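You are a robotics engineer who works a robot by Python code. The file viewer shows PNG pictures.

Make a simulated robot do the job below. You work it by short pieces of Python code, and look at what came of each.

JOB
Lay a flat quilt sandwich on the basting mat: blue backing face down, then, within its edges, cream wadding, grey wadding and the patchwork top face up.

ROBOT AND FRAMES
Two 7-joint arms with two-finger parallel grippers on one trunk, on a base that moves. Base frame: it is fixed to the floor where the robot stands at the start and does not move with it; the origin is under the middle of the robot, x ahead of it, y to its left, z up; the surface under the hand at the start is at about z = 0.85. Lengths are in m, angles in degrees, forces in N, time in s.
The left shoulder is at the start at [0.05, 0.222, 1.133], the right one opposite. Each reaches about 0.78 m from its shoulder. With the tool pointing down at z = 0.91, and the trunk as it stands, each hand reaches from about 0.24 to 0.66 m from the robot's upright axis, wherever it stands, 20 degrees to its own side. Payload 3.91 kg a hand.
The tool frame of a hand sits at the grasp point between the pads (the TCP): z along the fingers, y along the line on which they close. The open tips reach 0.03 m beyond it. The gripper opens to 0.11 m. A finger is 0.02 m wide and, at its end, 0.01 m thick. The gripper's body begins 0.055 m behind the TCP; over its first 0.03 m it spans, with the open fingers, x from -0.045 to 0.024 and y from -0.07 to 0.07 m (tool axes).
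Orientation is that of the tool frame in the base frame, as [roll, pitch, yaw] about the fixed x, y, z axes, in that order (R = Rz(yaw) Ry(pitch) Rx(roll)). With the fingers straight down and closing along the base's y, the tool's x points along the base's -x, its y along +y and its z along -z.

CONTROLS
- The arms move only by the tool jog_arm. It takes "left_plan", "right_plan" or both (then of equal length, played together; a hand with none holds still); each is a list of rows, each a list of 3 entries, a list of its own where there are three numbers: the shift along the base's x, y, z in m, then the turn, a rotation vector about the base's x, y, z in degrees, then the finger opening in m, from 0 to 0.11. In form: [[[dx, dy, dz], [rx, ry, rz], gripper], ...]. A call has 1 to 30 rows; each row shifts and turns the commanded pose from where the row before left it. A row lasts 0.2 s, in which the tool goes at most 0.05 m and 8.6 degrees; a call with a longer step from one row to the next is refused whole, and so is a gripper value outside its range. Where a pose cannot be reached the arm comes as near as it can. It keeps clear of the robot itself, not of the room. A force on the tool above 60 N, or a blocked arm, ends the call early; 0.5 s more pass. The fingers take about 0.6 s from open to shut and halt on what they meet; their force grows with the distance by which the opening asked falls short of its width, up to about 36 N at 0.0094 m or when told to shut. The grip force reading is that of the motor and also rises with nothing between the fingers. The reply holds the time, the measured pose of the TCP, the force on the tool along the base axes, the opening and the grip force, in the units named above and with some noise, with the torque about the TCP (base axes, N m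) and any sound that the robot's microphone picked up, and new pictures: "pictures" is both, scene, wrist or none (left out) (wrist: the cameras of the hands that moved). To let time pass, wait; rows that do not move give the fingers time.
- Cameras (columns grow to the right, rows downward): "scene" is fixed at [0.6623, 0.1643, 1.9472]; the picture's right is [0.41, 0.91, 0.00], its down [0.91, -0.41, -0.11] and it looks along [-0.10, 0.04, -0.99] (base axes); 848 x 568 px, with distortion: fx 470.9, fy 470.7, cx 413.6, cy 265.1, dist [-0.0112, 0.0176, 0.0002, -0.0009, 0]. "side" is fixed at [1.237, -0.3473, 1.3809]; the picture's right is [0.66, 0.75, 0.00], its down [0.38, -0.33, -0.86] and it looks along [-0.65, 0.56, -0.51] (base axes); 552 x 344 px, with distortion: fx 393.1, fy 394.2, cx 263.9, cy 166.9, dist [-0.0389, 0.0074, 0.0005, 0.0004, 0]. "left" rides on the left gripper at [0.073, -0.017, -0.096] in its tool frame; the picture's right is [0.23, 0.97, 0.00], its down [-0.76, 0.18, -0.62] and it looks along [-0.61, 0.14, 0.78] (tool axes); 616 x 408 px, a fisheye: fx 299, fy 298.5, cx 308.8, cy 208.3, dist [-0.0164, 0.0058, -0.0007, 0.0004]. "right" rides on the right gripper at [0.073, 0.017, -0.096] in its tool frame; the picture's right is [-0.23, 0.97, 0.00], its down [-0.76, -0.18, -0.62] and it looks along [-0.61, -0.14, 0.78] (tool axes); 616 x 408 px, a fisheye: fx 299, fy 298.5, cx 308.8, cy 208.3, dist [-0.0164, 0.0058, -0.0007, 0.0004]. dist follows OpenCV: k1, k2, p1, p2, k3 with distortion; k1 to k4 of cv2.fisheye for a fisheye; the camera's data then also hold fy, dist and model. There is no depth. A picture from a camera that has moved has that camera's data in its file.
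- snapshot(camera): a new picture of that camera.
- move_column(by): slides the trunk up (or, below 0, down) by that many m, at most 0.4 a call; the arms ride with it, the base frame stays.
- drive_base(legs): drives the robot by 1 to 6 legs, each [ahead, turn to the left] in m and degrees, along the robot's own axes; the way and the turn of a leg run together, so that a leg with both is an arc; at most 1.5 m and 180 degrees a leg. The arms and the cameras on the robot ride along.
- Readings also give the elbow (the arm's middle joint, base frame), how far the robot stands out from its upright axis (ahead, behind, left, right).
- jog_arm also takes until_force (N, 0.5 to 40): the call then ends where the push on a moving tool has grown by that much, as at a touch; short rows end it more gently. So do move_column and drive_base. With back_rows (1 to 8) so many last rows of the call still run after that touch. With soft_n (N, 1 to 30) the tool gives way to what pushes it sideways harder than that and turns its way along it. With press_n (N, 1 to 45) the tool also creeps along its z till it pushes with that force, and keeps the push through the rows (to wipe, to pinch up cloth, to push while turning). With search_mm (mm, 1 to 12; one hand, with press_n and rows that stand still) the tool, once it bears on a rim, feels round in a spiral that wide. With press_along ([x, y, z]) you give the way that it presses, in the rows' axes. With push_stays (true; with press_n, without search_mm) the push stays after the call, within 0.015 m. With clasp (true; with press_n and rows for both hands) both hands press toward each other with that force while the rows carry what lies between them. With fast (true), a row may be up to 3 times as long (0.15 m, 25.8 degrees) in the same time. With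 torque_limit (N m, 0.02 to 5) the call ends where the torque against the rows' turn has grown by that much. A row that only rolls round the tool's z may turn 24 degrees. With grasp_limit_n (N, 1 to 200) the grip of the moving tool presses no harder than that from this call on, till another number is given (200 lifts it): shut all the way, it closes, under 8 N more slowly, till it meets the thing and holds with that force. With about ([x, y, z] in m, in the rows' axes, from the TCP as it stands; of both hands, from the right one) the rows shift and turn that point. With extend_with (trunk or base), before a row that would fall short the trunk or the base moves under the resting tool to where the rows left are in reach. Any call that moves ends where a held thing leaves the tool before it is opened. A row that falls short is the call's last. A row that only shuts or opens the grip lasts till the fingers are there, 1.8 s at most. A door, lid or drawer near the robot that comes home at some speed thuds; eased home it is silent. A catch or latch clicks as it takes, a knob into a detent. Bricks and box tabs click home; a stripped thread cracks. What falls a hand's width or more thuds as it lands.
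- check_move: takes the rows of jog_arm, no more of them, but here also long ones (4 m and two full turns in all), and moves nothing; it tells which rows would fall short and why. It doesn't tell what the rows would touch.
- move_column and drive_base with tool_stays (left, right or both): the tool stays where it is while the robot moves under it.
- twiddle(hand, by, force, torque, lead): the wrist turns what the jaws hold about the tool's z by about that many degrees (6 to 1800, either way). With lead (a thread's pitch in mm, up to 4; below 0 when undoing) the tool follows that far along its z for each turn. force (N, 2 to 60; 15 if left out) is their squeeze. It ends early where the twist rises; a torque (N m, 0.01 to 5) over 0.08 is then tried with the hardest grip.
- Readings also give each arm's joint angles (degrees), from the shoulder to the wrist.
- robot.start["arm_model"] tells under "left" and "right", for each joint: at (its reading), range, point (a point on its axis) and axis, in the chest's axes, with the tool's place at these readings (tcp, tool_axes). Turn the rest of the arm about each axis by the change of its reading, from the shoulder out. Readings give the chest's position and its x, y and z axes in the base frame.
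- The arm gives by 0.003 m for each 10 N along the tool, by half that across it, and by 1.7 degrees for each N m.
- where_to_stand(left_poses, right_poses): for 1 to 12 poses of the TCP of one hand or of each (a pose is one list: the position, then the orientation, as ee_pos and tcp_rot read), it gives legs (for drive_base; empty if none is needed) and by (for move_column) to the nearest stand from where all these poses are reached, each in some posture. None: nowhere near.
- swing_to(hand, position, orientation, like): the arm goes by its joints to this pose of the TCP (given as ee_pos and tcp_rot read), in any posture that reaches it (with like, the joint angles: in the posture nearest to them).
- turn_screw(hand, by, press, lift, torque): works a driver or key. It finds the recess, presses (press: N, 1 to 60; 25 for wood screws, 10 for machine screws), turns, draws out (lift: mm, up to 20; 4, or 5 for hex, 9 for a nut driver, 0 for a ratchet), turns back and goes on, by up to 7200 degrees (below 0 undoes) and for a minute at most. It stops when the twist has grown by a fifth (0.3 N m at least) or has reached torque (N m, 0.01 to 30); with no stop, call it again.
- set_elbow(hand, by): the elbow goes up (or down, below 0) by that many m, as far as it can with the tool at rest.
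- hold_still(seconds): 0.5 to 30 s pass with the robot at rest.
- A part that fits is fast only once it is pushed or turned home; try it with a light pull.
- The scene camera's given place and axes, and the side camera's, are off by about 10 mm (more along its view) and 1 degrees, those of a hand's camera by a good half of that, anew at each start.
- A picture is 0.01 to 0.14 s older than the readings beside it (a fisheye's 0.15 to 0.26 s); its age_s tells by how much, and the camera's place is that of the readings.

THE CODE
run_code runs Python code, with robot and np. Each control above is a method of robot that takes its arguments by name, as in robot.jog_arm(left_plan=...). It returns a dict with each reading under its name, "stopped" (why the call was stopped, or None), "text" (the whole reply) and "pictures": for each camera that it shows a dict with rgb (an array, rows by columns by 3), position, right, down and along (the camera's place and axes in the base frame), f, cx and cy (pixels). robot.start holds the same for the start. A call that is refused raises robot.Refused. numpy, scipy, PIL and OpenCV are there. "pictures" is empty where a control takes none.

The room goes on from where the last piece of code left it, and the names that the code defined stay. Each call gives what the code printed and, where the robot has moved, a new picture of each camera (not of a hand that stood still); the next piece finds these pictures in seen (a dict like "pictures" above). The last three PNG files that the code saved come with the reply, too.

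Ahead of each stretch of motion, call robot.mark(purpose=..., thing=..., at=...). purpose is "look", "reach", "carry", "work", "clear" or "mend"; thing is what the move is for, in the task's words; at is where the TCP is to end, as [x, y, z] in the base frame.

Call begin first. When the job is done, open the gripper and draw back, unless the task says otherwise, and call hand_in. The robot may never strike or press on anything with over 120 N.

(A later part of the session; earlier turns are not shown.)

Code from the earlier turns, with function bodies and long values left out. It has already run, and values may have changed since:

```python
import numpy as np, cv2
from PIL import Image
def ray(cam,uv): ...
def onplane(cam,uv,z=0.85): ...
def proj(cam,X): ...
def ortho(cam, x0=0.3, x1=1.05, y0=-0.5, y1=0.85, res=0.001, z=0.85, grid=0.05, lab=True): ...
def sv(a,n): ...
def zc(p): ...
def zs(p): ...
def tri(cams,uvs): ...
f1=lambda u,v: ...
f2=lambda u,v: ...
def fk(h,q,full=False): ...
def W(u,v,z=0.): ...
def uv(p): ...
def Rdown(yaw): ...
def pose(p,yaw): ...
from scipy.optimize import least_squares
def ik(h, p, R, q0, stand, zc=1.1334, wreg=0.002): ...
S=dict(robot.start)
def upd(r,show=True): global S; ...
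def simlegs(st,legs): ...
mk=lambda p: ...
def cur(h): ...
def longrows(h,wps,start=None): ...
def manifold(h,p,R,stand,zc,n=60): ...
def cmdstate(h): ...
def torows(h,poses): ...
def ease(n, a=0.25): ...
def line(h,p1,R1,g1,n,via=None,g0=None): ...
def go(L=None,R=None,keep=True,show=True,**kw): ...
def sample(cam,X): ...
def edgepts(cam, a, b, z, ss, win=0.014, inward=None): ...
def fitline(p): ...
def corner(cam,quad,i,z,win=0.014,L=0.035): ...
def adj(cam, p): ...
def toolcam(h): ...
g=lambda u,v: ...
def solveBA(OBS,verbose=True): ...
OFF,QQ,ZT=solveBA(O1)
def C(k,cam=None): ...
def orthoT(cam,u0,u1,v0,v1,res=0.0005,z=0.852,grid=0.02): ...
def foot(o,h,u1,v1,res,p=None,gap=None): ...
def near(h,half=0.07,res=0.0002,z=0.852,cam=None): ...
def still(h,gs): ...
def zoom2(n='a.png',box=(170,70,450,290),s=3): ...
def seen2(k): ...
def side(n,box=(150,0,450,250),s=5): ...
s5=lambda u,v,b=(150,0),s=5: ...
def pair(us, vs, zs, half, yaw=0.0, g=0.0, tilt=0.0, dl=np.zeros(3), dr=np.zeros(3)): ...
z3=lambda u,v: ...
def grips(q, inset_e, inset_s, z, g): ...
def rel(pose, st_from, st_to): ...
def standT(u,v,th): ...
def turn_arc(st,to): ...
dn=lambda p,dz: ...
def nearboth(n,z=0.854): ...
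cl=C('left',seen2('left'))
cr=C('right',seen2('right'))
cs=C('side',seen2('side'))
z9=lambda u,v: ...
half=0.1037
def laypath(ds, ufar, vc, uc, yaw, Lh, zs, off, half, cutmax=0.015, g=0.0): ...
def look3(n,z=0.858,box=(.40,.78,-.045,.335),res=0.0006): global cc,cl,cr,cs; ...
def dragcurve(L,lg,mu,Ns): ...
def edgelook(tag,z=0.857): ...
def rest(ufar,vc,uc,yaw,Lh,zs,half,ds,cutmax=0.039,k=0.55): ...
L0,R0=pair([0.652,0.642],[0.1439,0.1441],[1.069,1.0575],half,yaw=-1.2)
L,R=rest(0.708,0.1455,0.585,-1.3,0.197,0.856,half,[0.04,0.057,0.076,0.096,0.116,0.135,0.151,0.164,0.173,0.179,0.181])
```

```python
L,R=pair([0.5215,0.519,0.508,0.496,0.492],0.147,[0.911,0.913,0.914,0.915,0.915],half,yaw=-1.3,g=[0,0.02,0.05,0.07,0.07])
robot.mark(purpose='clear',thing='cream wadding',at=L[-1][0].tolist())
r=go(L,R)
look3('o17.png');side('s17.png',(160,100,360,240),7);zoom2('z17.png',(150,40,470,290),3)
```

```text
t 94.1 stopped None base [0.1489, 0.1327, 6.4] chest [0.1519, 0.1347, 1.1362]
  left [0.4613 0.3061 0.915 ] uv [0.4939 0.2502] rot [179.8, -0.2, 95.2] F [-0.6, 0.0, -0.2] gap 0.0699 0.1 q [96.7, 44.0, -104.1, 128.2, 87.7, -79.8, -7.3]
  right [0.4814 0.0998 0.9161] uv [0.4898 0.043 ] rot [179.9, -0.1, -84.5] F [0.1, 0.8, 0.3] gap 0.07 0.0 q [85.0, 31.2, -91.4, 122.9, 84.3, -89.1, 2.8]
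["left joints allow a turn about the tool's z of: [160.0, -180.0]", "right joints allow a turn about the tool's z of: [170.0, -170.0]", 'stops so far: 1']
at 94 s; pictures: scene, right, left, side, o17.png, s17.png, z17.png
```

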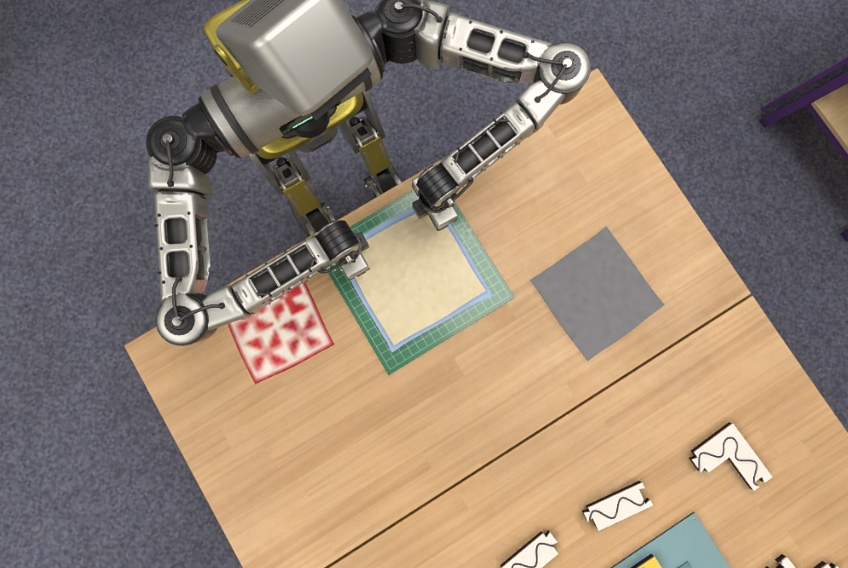

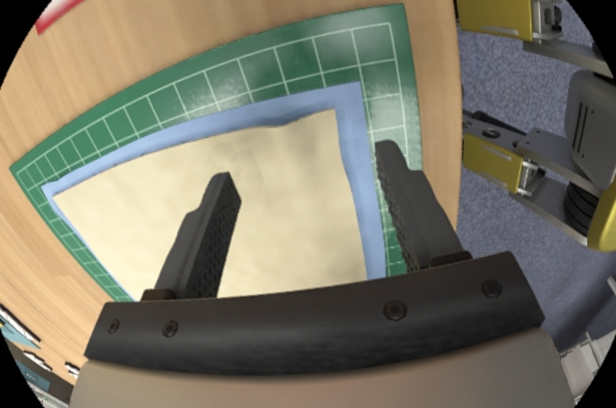

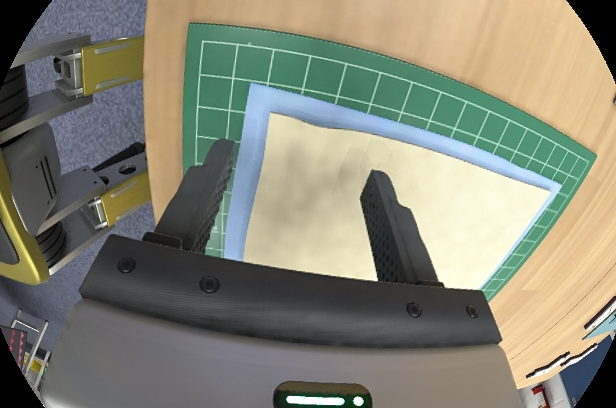

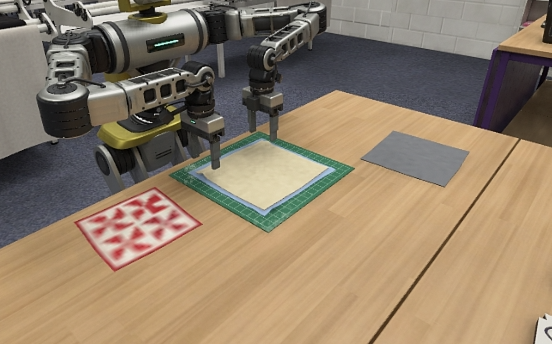

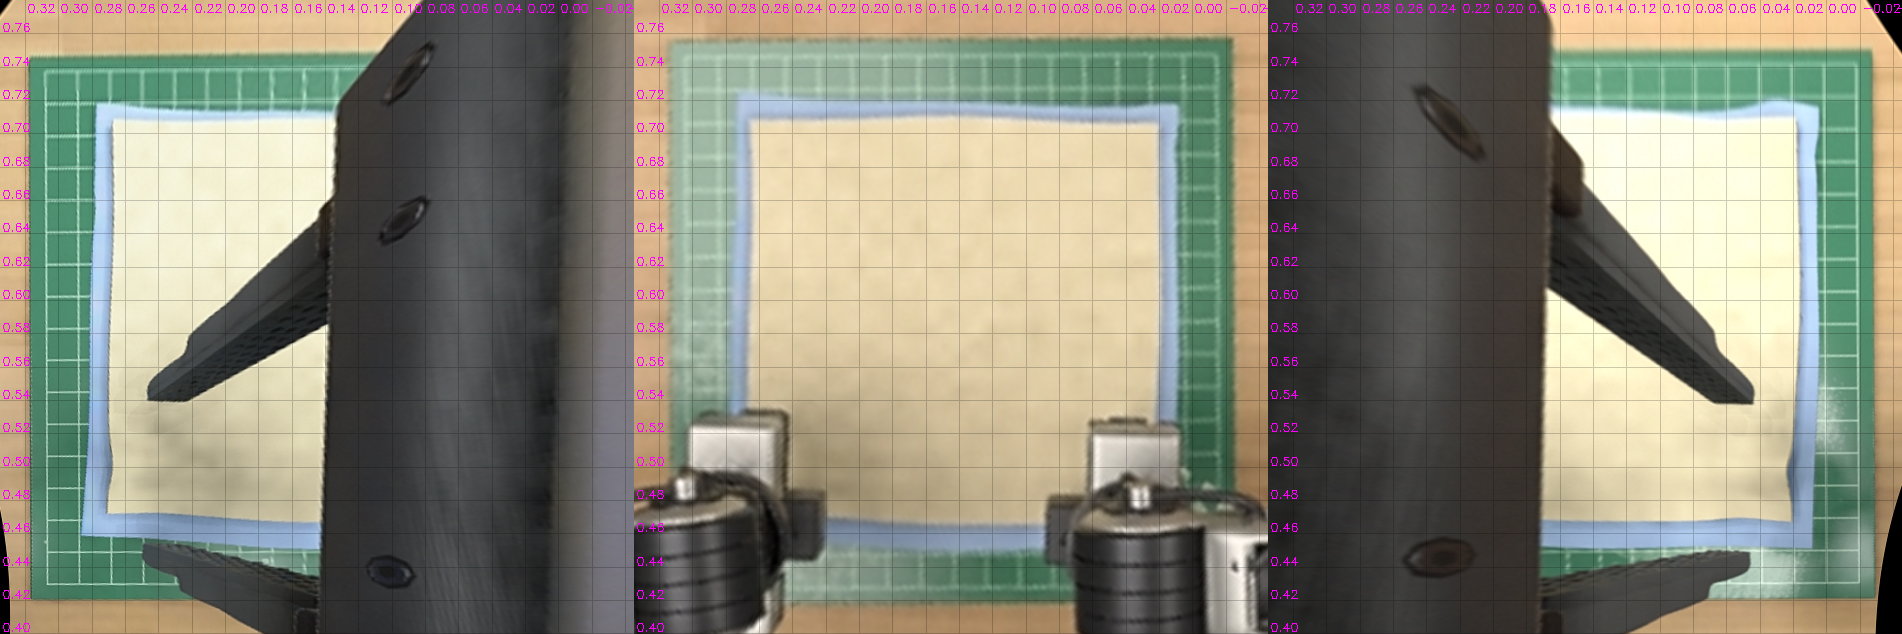

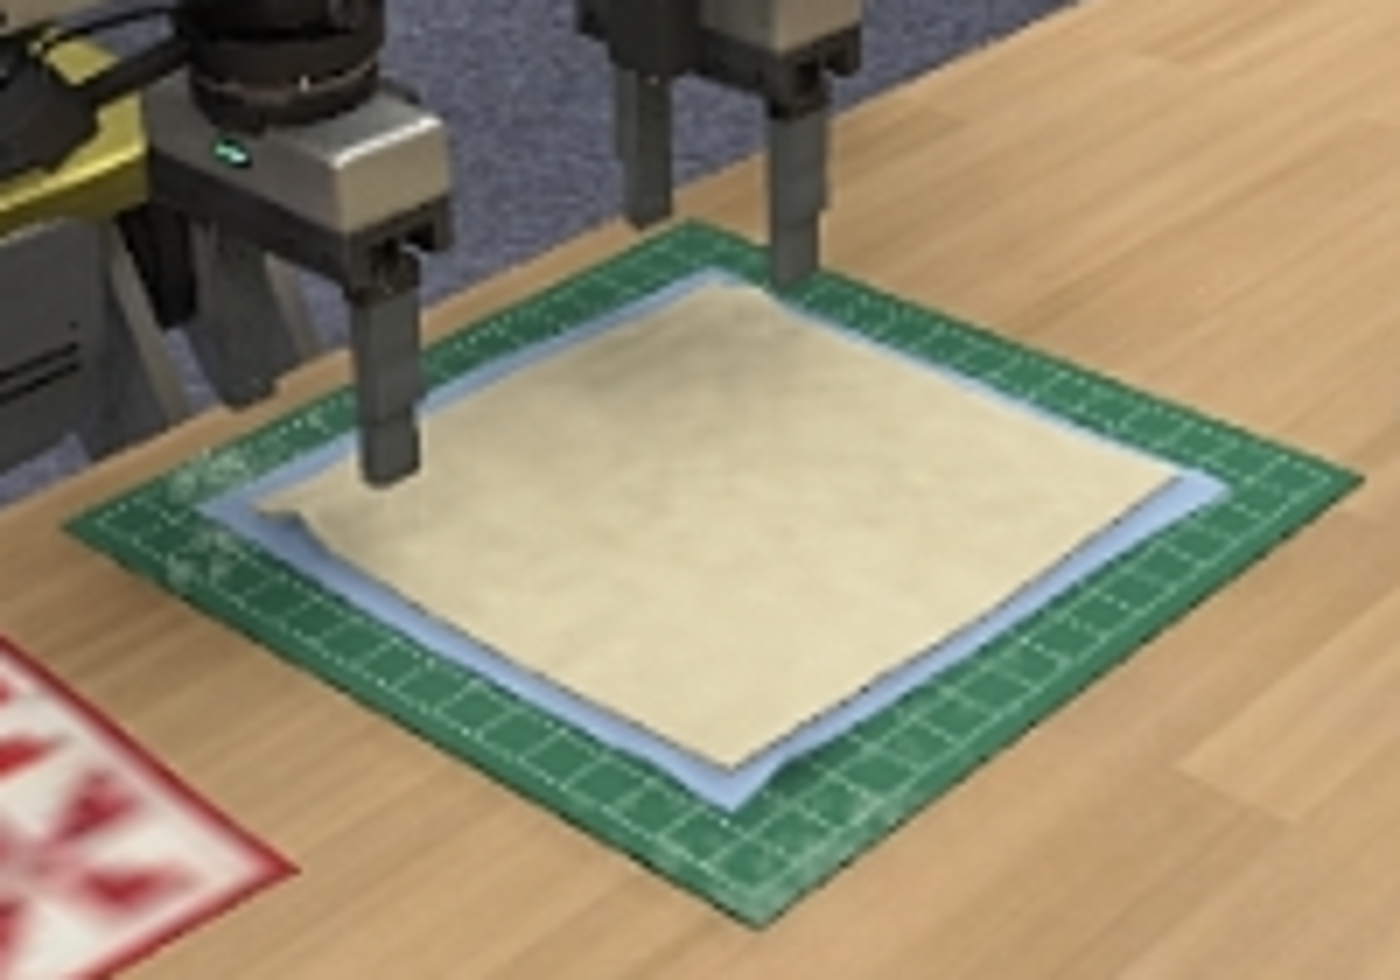

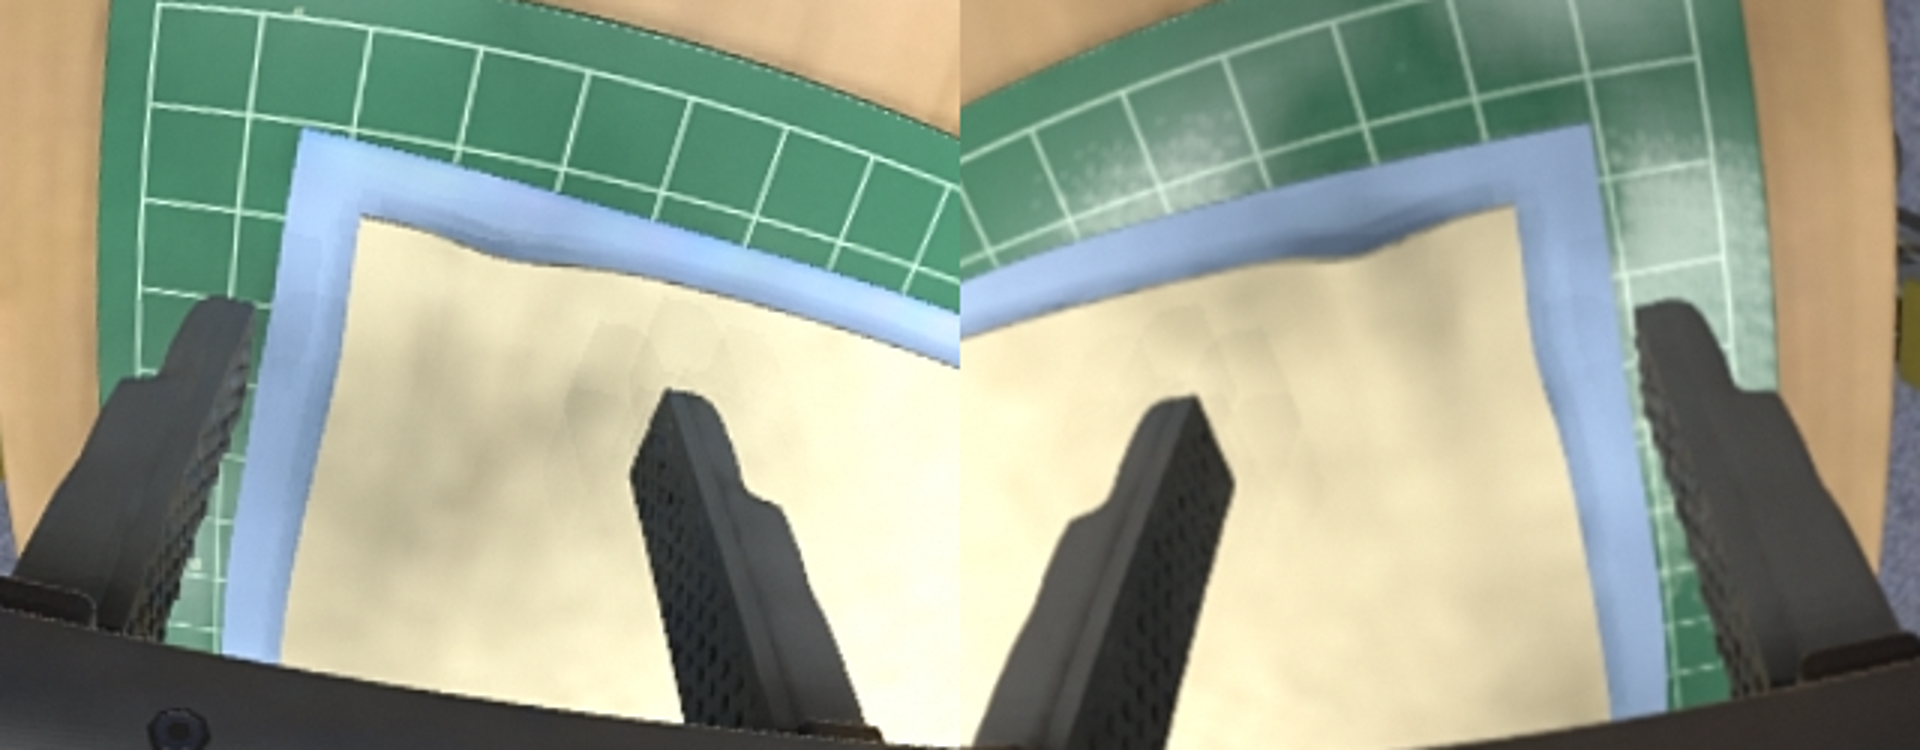

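```python
L,R=pair([0.495,0.497,0.4975,0.4975,0.4975],0.147,[0.913,0.908,0.901,0.894,0.890],0.108,yaw=-1.3,g=[0.035,0.005,0.005,0.005,0.005])
robot.mark(purpose='work',thing='cream wadding',at=L[-1][0].tolist())
r=go(L,R,show=False)
r=go(still('left',[.005]*4),still('right',[.005]*4),keep=False,press_n=5)
CMD={}
L,R=pair([0.4975,0.499,0.503],0.147,[0.895,0.908,0.925],0.108,yaw=-1.3,g=[0.005,0.005,0.02])
robot.mark(purpose='clear',thing='cream wadding',at=L[-1][0].tolist())
r=go(L,R)
look3('o18.png');side('s18.png',(160,100,360,240),7);zoom2('z18.png',(150,40,470,290),3)
```

```text
["left joints allow a turn about the tool's z of: [160.0, -180.0]", "right joints allow a turn about the tool's z of: [170.0, -170.0]", 'stops so far: 1']
t 96.9 stopped None base [0.1489, 0.1327, 6.4] chest [0.152, 0.1348, 1.1362]
  left [0.467  0.3092 0.8853] uv [0.4999 0.2526] rot [179.7, -0.2, 95.2] F [-1.6, 1.6, 8.2] gap 0.0038 0.0 q [92.9, 43.9, -106.4, 126.2, 82.8, -77.3, -8.3]
  right [0.4858 0.0964 0.8861] uv [0.4937 0.0391] rot [180.0, -0.1, -84.5] F [0.2, -1.1, 6.1] gap 0.0042 0.0 q [82.6, 31.8, -94.9, 121.4, 80.0, -85.8, 1.2]
["left joints allow a turn about the tool's z of: [160.0, -180.0]", "right joints allow a turn about the tool's z of: [170.0, -170.0]", 'stops so far: 1']
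t 98.1 stopped None base [0.1489, 0.1327, 6.4] chest [0.1511, 0.1344, 1.1367]
  left [0.4714 0.3127 0.9243] uv [0.5047 0.2556] rot [180.0, 0.3, 95.8] F [0.4, 0.0, 0.3] gap 0.0201 0.1 q [97.0, 45.5, -102.2, 126.4, 89.8, -81.0, -10.2]
  right [0.4949 0.0976 0.9237] uv [0.5029 0.0392] rot [179.9, -0.1, -84.6] F [-0.3, 0.4, -0.1] gap 0.0204 0.1 q [86.4, 31.7, -90.8, 120.9, 86.0, -89.3, 0.3]
["left joints allow a turn about the tool's z of: [160.0, -180.0]", "right joints allow a turn about the tool's z of: [170.0, -170.0]", 'stops so far: 1']
at 98 s; pictures: scene, right, left, side, o18.png, s18.png, z18.png
```

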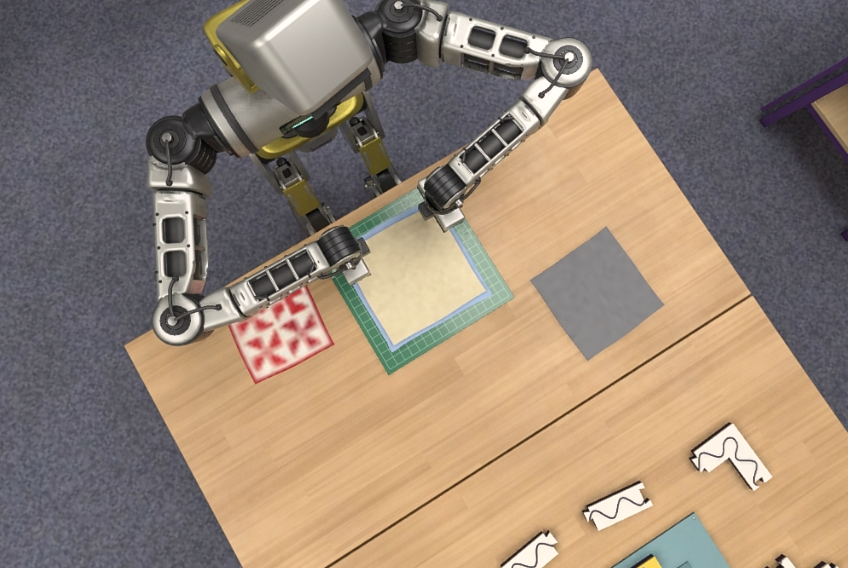

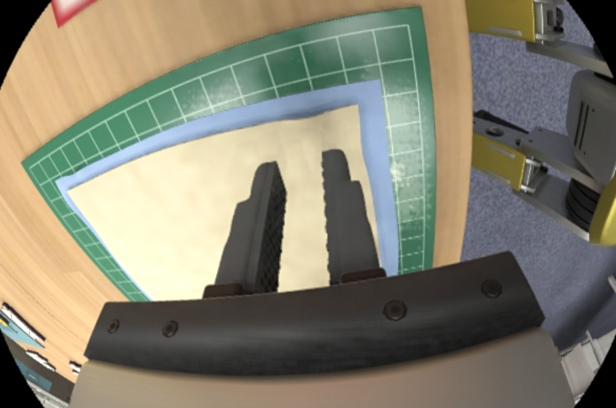

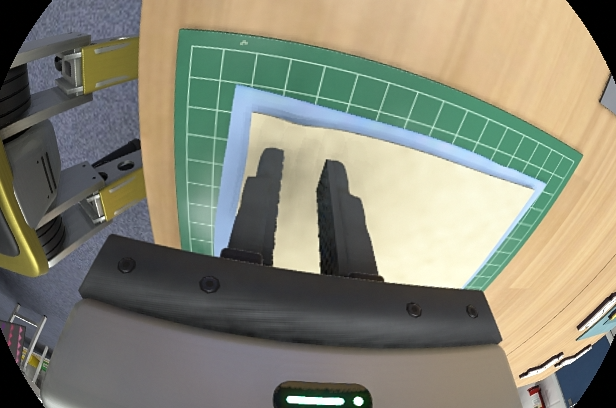

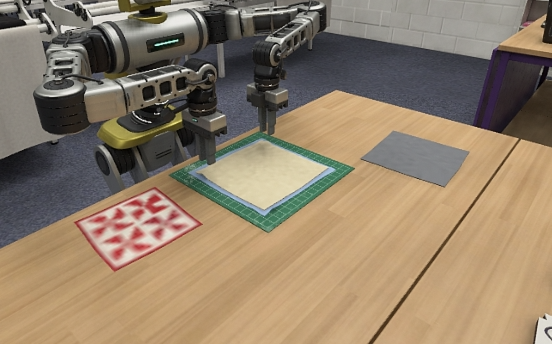

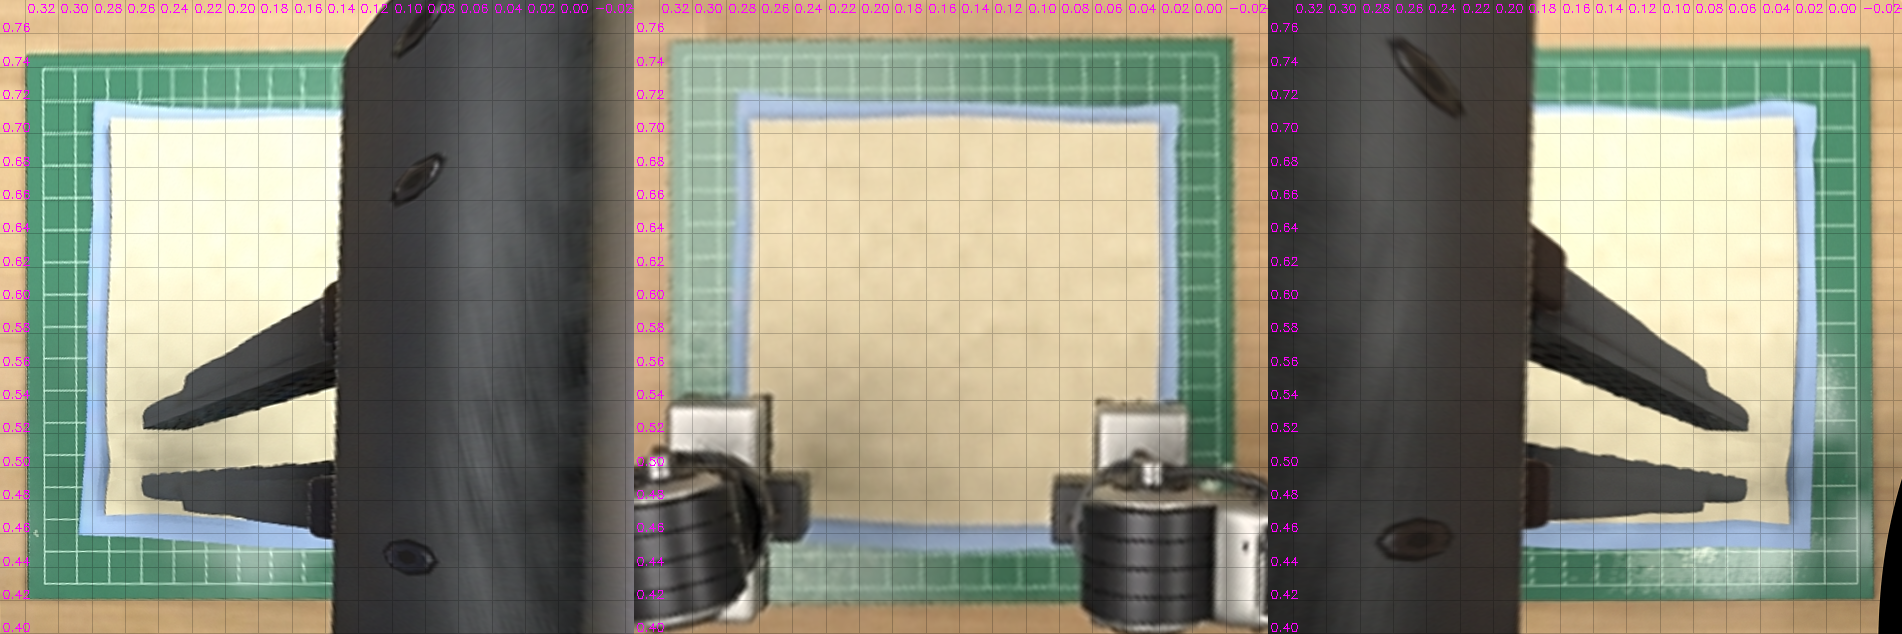

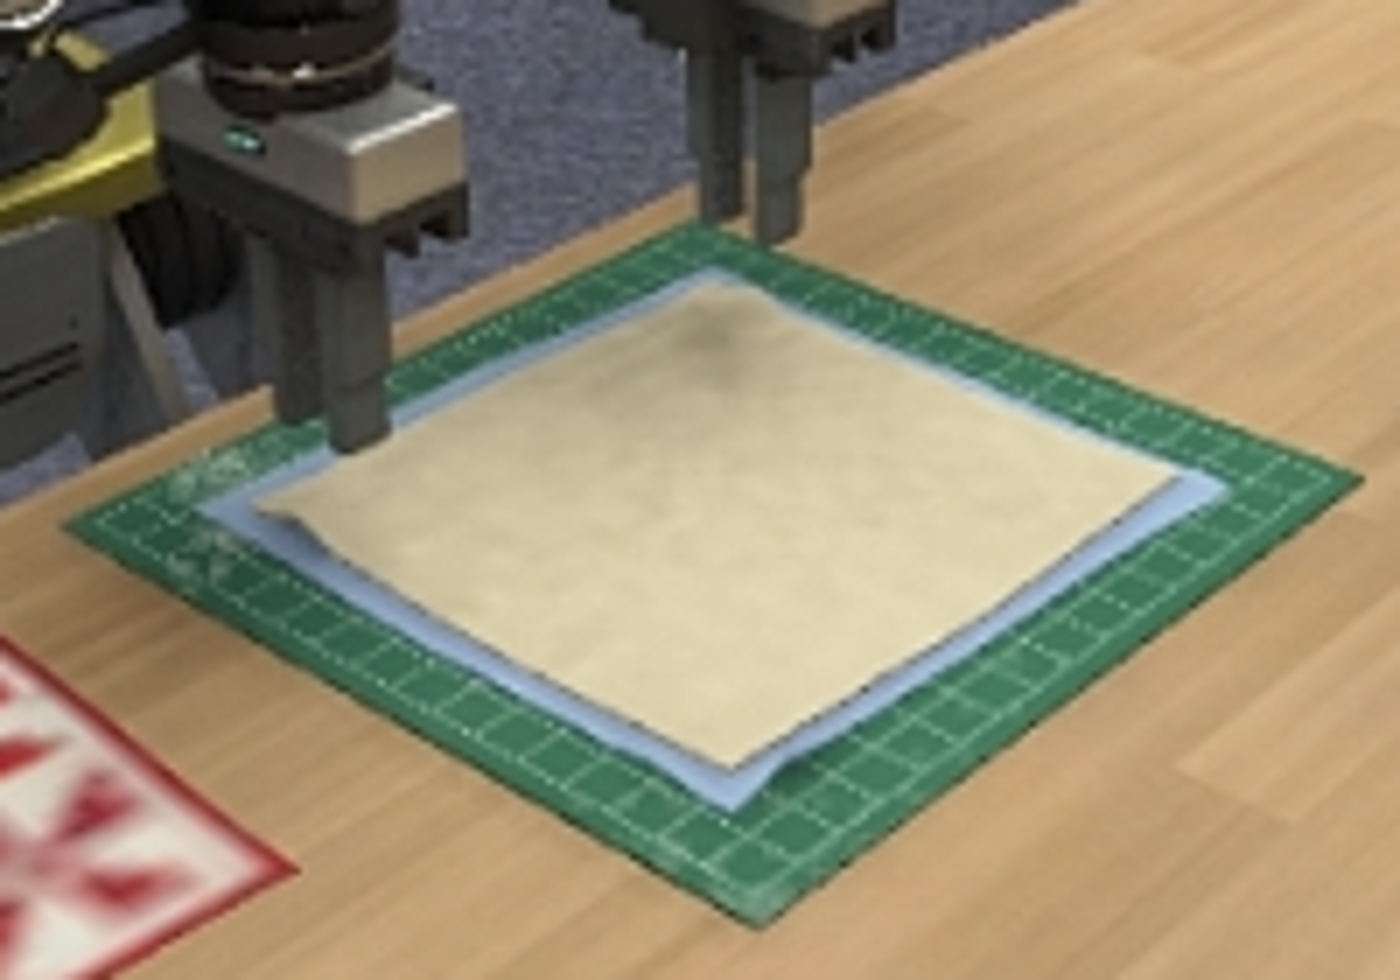

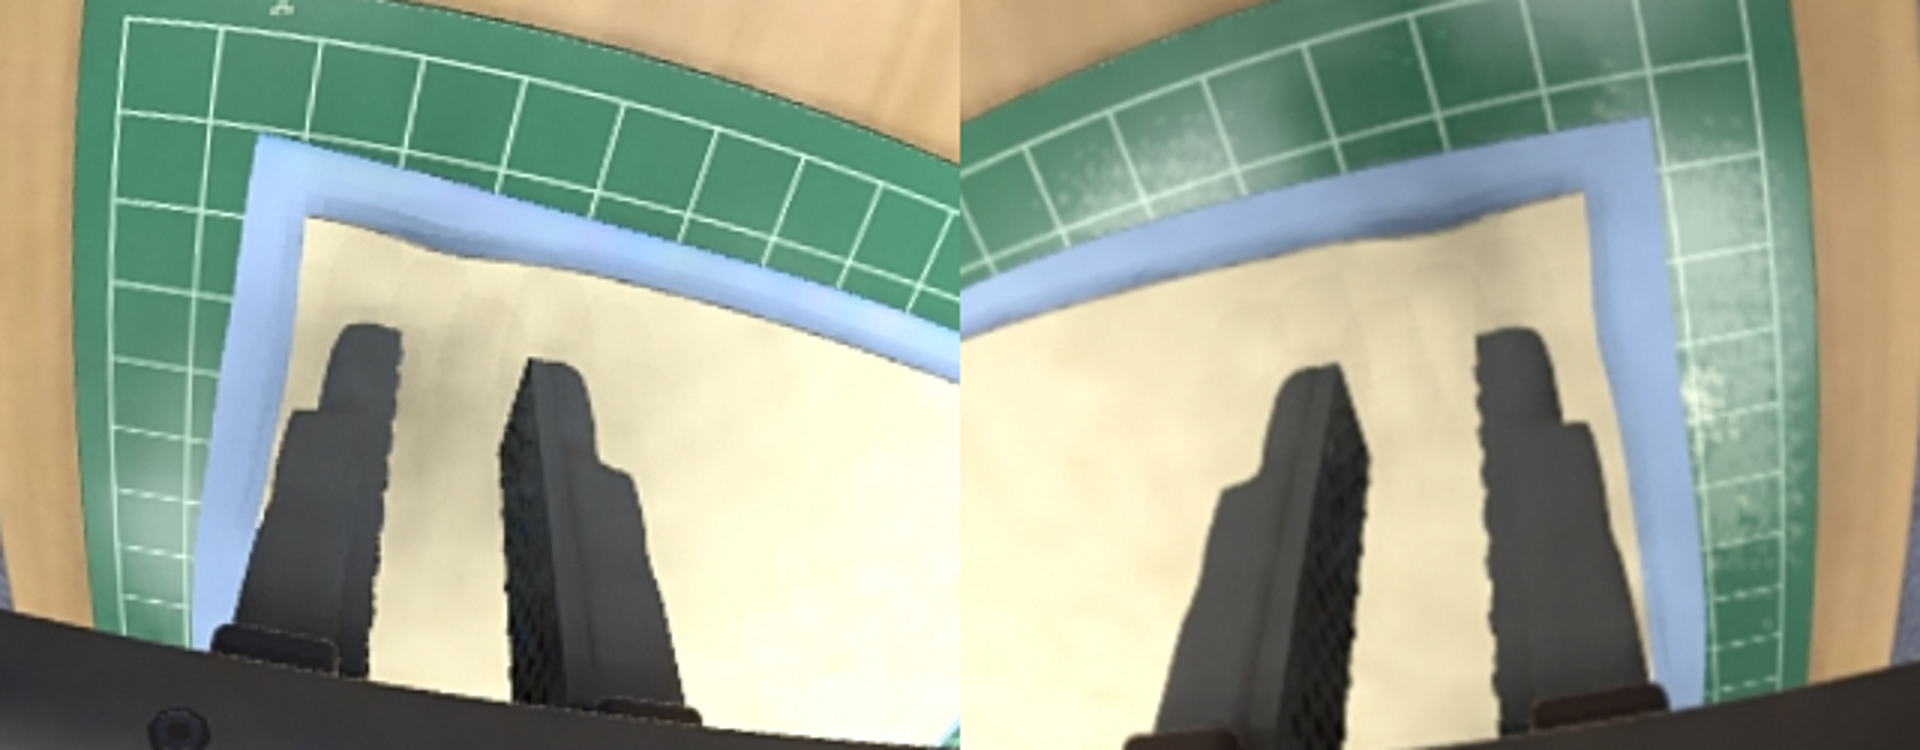

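```python
st=np.array(S['robot x, y, heading']);Cst=standT(0.230,0.228,17)
mk=lambda p:[[-0.05,76.],[p[0],0],[p[1],Cst[2]-st[2]-76.]]
s=least_squares(lambda p:simlegs(st,mk(p))[:2]-Cst[:2],[0.04,0.15]);legs=[[round(float(a),4),round(float(b),1)] for a,b in mk(s.x)];print(legs,simlegs(st,legs),Cst)
gl,gr=grips(QQ['grey'],0.034,0.02,0.902,0.046);print(uv(gl[0]),uv(gr[0]))
for h,g_ in (('left',gl),('right',gr)):
    q,e=ik(h,g_[0]-[0,0,0.02],g_[1],np.array(S[h+'_joint angles']),Cst);print(h,q.round(0),e)
```

```text
[[-0.05, 76.0], [0.0473, 0.0], [0.1388, -58.7]] [ 0.2018  0.2532 23.7   ] [ 0.2018  0.2533 23.7   ]
[0.7591 0.5733] [0.7708 0.387 ]
left [ 87.  15. -98.  41.  95. -81. -78.] 0.0005599595902458082
right [ 83.  -2. -91.  42.  86. -85. -32.] 0.00043794095170562603
at 98 s; pictures: none, as the robot has not moved
```

```python
robot.mark(purpose='reach',thing='grey wadding',at=dn(gl,-0.019)[0].tolist())
r=upd(robot.drive_base(legs=legs));CMD={}
if not r['stopped']:
    Lp=line('left',*gl,10,via=(cmdstate('left')[0]*0.3+gl[0]*0.7)+[0,0,0.03]);Rp=line('right',*gr,10,via=(cmdstate('right')[0]*0.3+gr[0]*0.7)+[0,0,0.03])
    c=robot.check_move(left_plan=torows('left',Lp+[dn(gl,-0.022)]),right_plan=torows('right',Rp+[dn(gr,-0.022)]));print(c['text'])
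    if 'every row' in c['text']:
        r=go(Lp,Rp);nearboth('n4.png')
```

```text
t 105.3 stopped None base [0.1965, 0.2584, 28.3] chest [0.1951, 0.2598, 1.1357]
  left [0.426  0.5443 0.9258] uv [0.4866 0.4909] rot [-179.7, 0.2, 117.3] F [-0.3, 0.4, 0.0] gap 0.0201 0.0 q [96.9, 45.4, -102.1, 126.3, 90.0, -81.2, -10.6]
  right [0.527  0.3514 0.924 ] uv [0.5644 0.2875] rot [179.9, 0.0, -62.8] F [-0.5, -0.4, -0.3] gap 0.0204 0.0 q [86.3, 31.8, -90.9, 120.9, 86.0, -89.3, 0.2]
every row is in reach
t 107.6 stopped None base [0.1966, 0.2584, 28.3] chest [0.1949, 0.2596, 1.1309]
  left [0.6862 0.6569 0.9006] uv [0.7582 0.5724] rot [-180.0, -0.1, 100.4] F [-0.5, -0.4, -0.8] gap 0.046 0.1 q [87.3, 0.9, -97.1, 23.0, 95.4, -84.8, -85.7]
  right [0.7201 0.4743 0.9009] uv [0.7705 0.387 ] rot [-179.9, -0.1, -79.8] F [0.6, -0.2, 0.1] gap 0.0463 0.1 q [85.3, 8.4, -89.6, 53.1, 86.2, -87.1, -27.3]
["left joints allow a turn about the tool's z of: [80.0, -260.0]", "right joints allow a turn about the tool's z of: [200.0, -140.0]", 'stops so far: 1']
at 108 s; pictures: scene, right, left, side, n4.png
```

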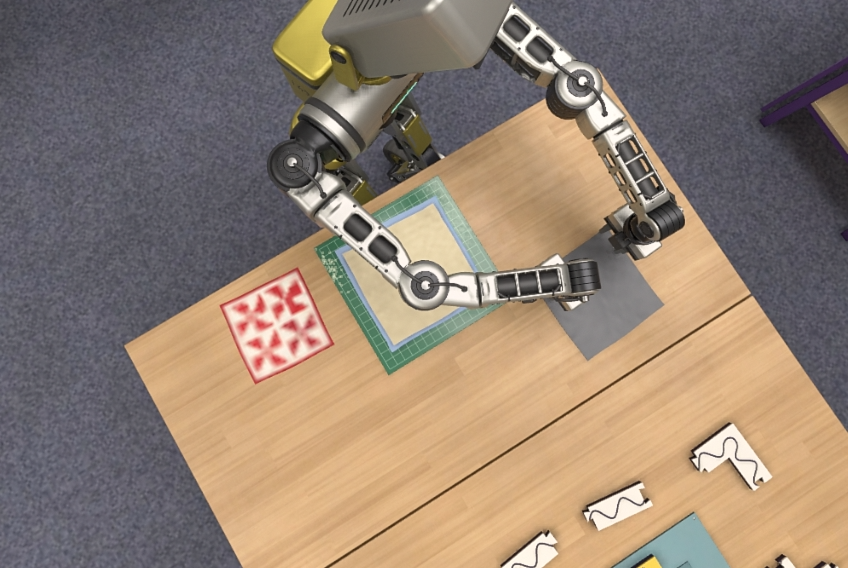

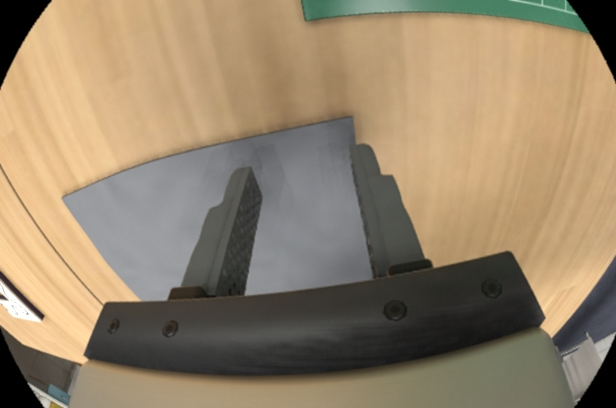

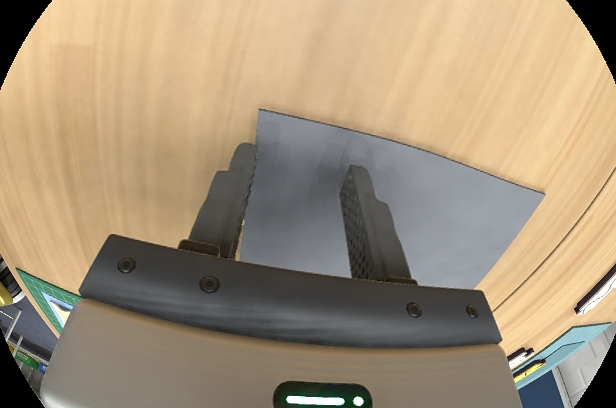

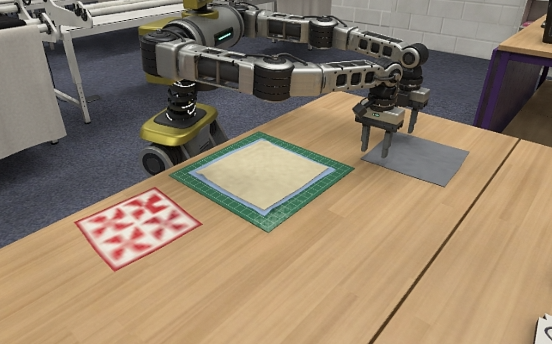

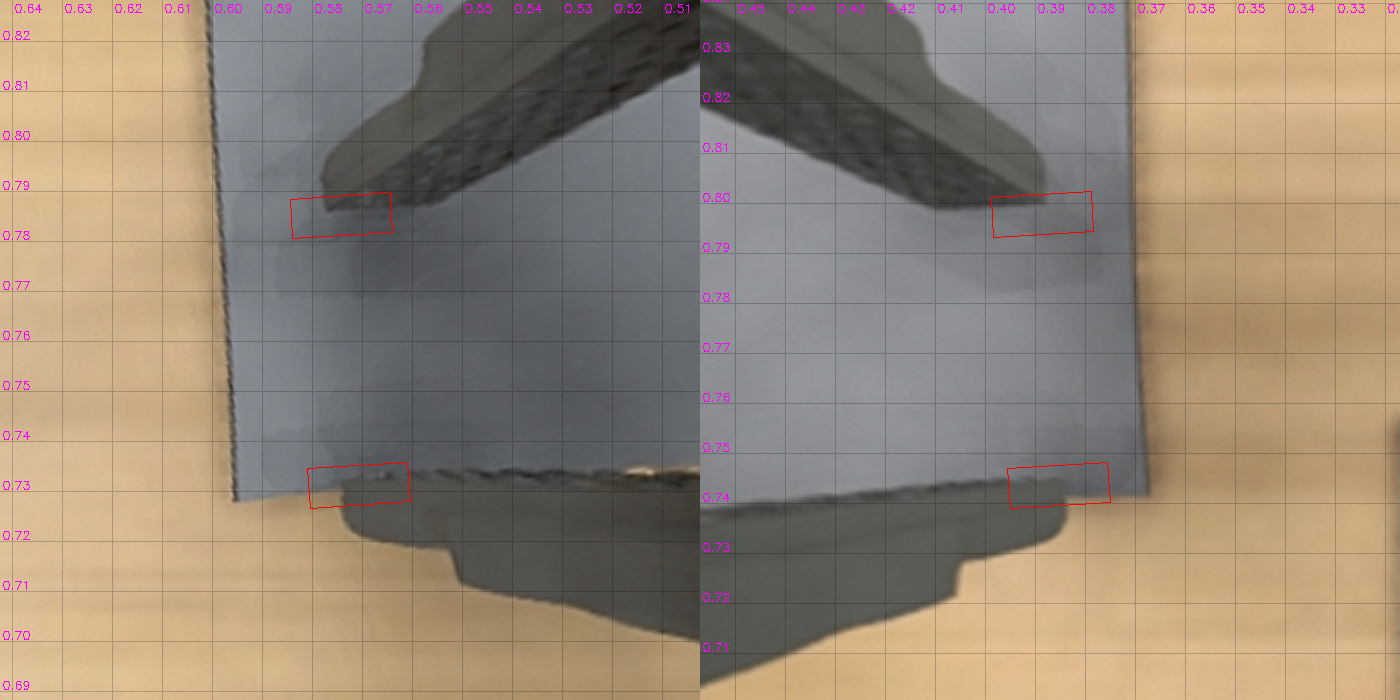

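```python
pl=W(0.7638,0.5775,0.888);pr=W(0.7752,0.3895,0.888)
c=robot.check_move(left_plan=torows('left',[(pl-[0,0,0.008],gl[1],0.046)]));print(c['text'])
r=upd(robot.drive_base(legs=[[0,-4.5]],tool_stays='both'));CMD={}
c=robot.check_move(left_plan=torows('left',[(pl-[0,0,0.008],gl[1],0.046)]),right_plan=torows('right',[(pr-[0,0,0.008],gr[1],0.046)]));print(c['text'])
if 'every row' in c['text']:
    r=go(line('left',pl,gl[1],0.046,2),line('right',pr,gr[1],0.046,2))
    r=go(still('left',[.046]*4+[0]),still('right',[.046]*4+[0]),keep=False,press_n=4)
    zoom2('z19.png')
```

```text
left hand would fall short: row 1 (row 1: the arm is stretched; short by 0.006 m and 0.0 degrees; the last pose is in reach with the trunk moved by -0.05 m; with extend_with the robot looks for a place from which the rows are in reach)
t 109.2 stopped None base [0.1938, 0.2582, 23.6] chest [0.1949, 0.2596, 1.1309]
  left [0.6878 0.6575 0.9005] uv [0.7598 0.5728] rot [-180.0, -0.2, 100.3] F [-0.3, -0.5, -1.0] gap 0.046 0.0 q [87.9, 13.7, -96.4, 39.6, 93.8, -84.0, -77.5]
  right [0.7197 0.4734 0.9011] uv [0.77   0.3862] rot [-180.0, -0.1, -79.8] F [0.4, 0.3, 0.2] gap 0.0463 0.0 q [85.0, -0.6, -88.8, 43.3, 85.6, -87.4, -32.6]
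every row is in reach
t 110.0 stopped None base [0.1938, 0.2582, 23.6] chest [0.1949, 0.2596, 1.1309]
  left [0.6907 0.66   0.8881] uv [0.763  0.5749] rot [-179.9, -0.1, 100.2] F [0.4, -0.2, -0.2] gap 0.046 0.0 q [86.4, 12.0, -96.2, 35.4, 93.5, -83.3, -80.0]
  right [0.7246 0.4765 0.8875] uv [0.7752 0.3887] rot [-180.0, -0.1, -79.8] F [-0.2, 0.0, 0.2] gap 0.0463 0.0 q [83.7, -2.9, -89.0, 38.5, 84.9, -86.0, -35.1]
["left joints allow a turn about the tool's z of: [90.0, -250.0]", "right joints allow a turn about the tool's z of: [210.0, -130.0]", 'stops so far: 1']
t 116.1 stopped None base [0.1938, 0.2582, 23.6] chest [0.1939, 0.2577, 1.133]
  left [0.6898 0.6624 0.8828] uv [0.7624 0.5774] rot [180.0, 0.3, 100.3] F [-1.2, -0.2, 6.2] gap 0.0079 4.4 q [85.6, 11.7, -95.5, 34.3, 93.2, -82.7, -80.7]
  right [0.7256 0.4779 0.8831] uv [0.7764 0.39  ] rot [-179.9, 0.0, -79.7] F [0.4, 0.0, 3.3] gap 0.01 34.6 q [83.1, -3.2, -88.8, 37.8, 84.3, -85.6, -35.5]
["left joints allow a turn about the tool's z of: [90.0, -250.0]", "right joints allow a turn about the tool's z of: [210.0, -130.0]", 'stops so far: 1']
at 116 s; pictures: scene, right, left, side, z19.png
```

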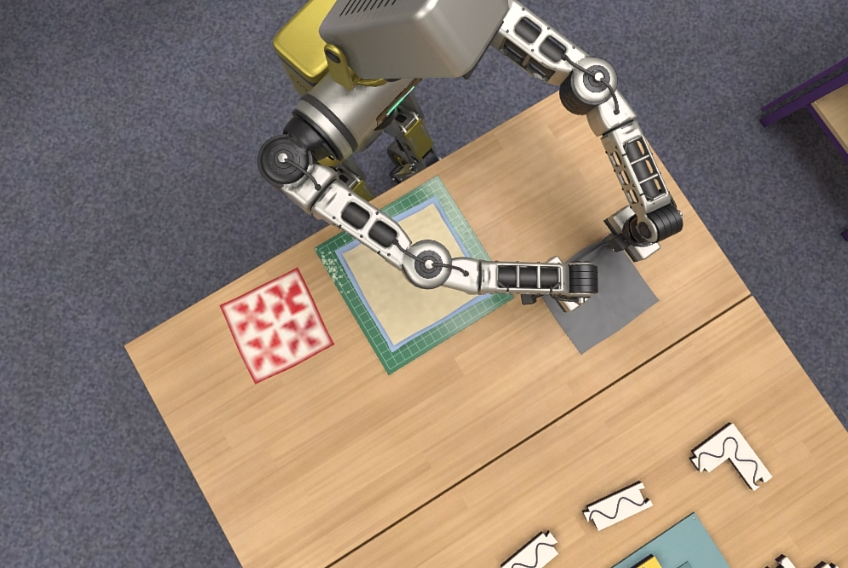

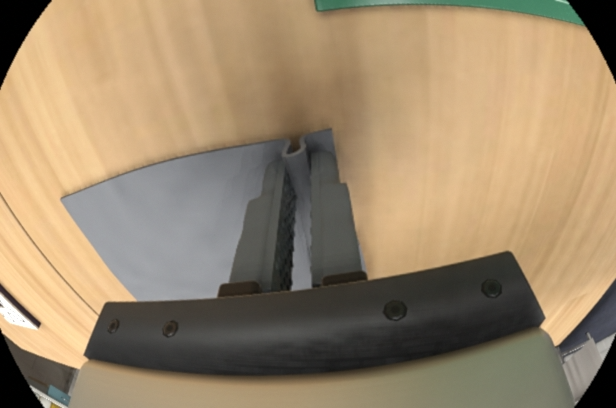

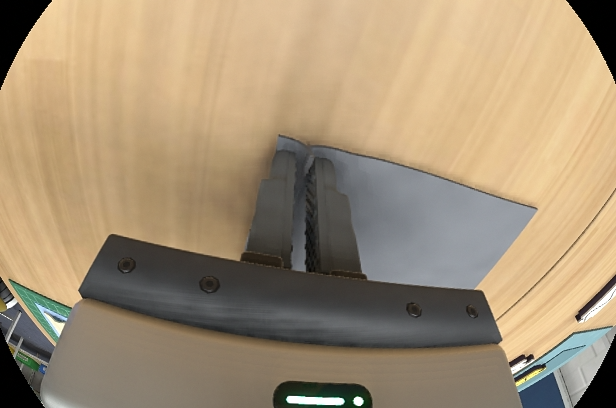

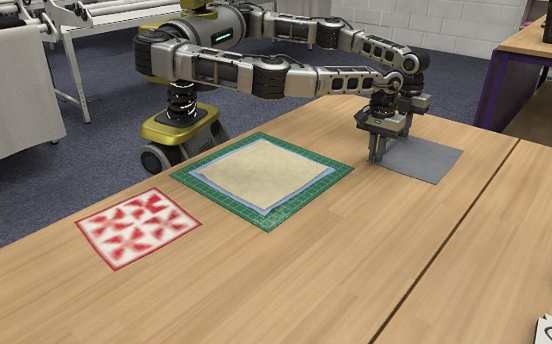

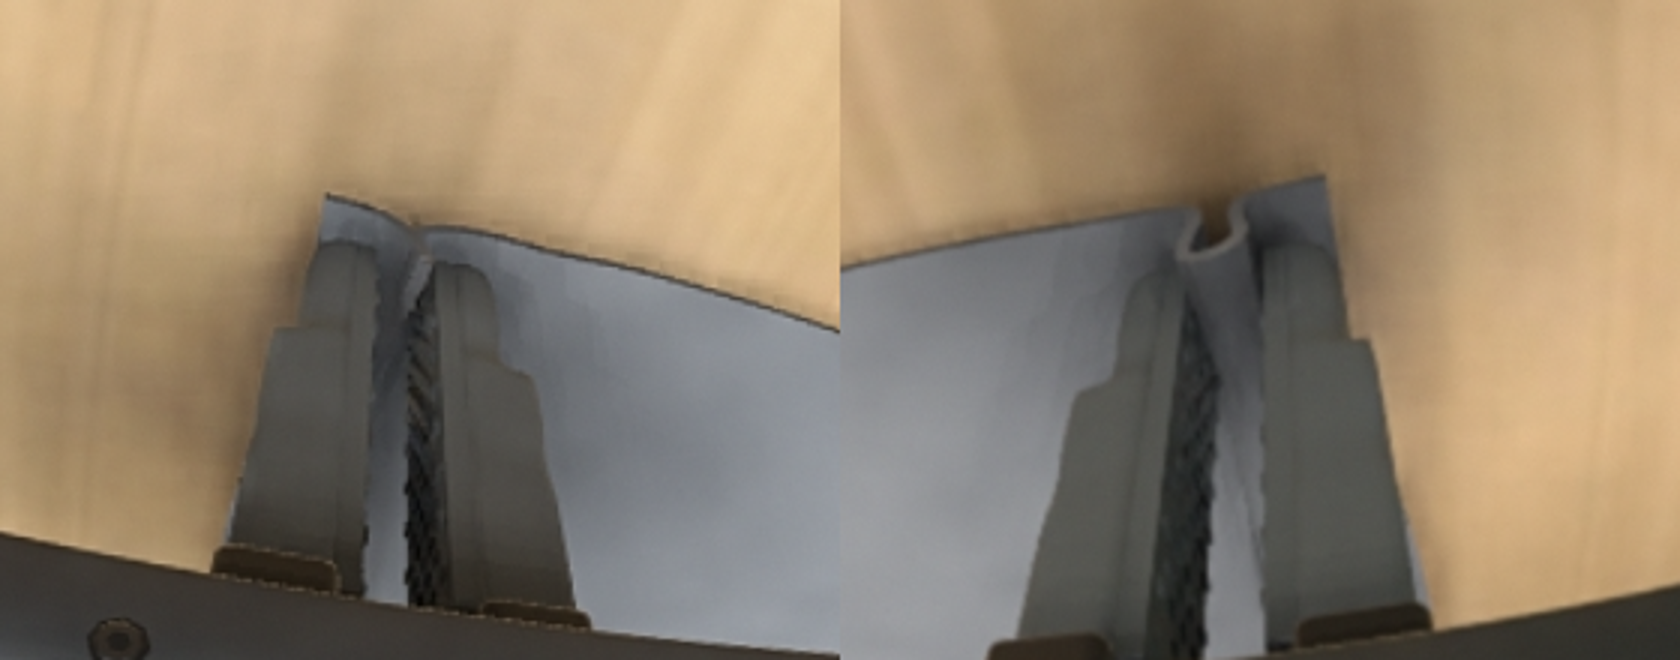

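```python
print(r['text'])
CMD={}
a=W(0.763,0.5775,0.886);b=W(0.7755,0.39,0.886)
robot.mark(purpose='carry',thing='grey wadding',at=W(0.525,0.24,0.9).tolist())
r=go([(a,gl[1],0.)]*3,[(b,gr[1],0.)]*3)
zoom2('z20.png')
```

```text
clock: 116.1
left_ee_pos: [0.6898, 0.6624, 0.8828]
left_tcp_rot: [180.0, 0.3, 100.3]
left_contact_force: [-1.2, -0.2, 6.2]
left_mean force: [-0.1, -0.01, 3.39]
left_moment: [-0.04, 0.02, 0.0]
left_finger_gap: 0.0079
left_finger_force: 4.4
left_joint angles: [85.6, 11.7, -95.5, 34.3, 93.2, -82.7, -80.7]
left_elbow: [0.4051, 0.639, 1.1055]
right_ee_pos: [0.7256, 0.4779, 0.8831]
right_tcp_rot: [-179.9, 0.0, -79.7]
right_contact_force: [0.4, 0.0, 3.3]
right_mean force: [-0.33, -0.04, 3.34]
right_moment: [-0.01, -0.02, -0.01]
right_finger_gap: 0.01
right_finger_force: 34.6
right_joint angles: [83.1, -3.2, -88.8, 37.8, 84.3, -85.6, -35.5]
right_elbow: [0.5837, 0.2243, 1.0945]
left joints allow a turn about the tool's z of: [90.0, -250.0]
right joints allow a turn about the tool's z of: [210.0, -130.0]
trunk travel left (down, up): [-0.374, 0.108]
robot x, y, heading: [0.1938, 0.2582, 23.6]
stands out: [0.675, 0.293, 0.324, 0.293]
chest position: [0.1939, 0.2577, 1.133]
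chest axes: [[0.9161, 0.4009, 0.0009], [-0.4009, 0.9161, 0.0002], [-0.0008, -0.0006, 1.0]]
stops so far: 1
t 117.2 stopped None base [0.1938, 0.2582, 23.6] chest [0.1943, 0.258, 1.133]
  left [0.6907 0.662  0.8869] uv [0.7632 0.5769] rot [179.8, -0.2, 100.4] F [1.1, -0.5, 3.9] gap 0.0042 32.7 q [86.0, 11.8, -95.6, 34.9, 92.8, -82.9, -80.2]
  right [0.7239 0.4778 0.8835] uv [0.7747 0.3901] rot [-180.0, -0.2, -79.6] F [0.1, 1.1, 0.1] gap 0.01 34.2 q [83.1, -2.8, -88.7, 38.7, 84.3, -85.9, -35.1]
["left joints allow a turn about the tool's z of: [90.0, -250.0]", "right joints allow a turn about the tool's z of: [210.0, -130.0]", 'stops so far: 1']
at 117 s; pictures: scene, left, side, z20.png
```

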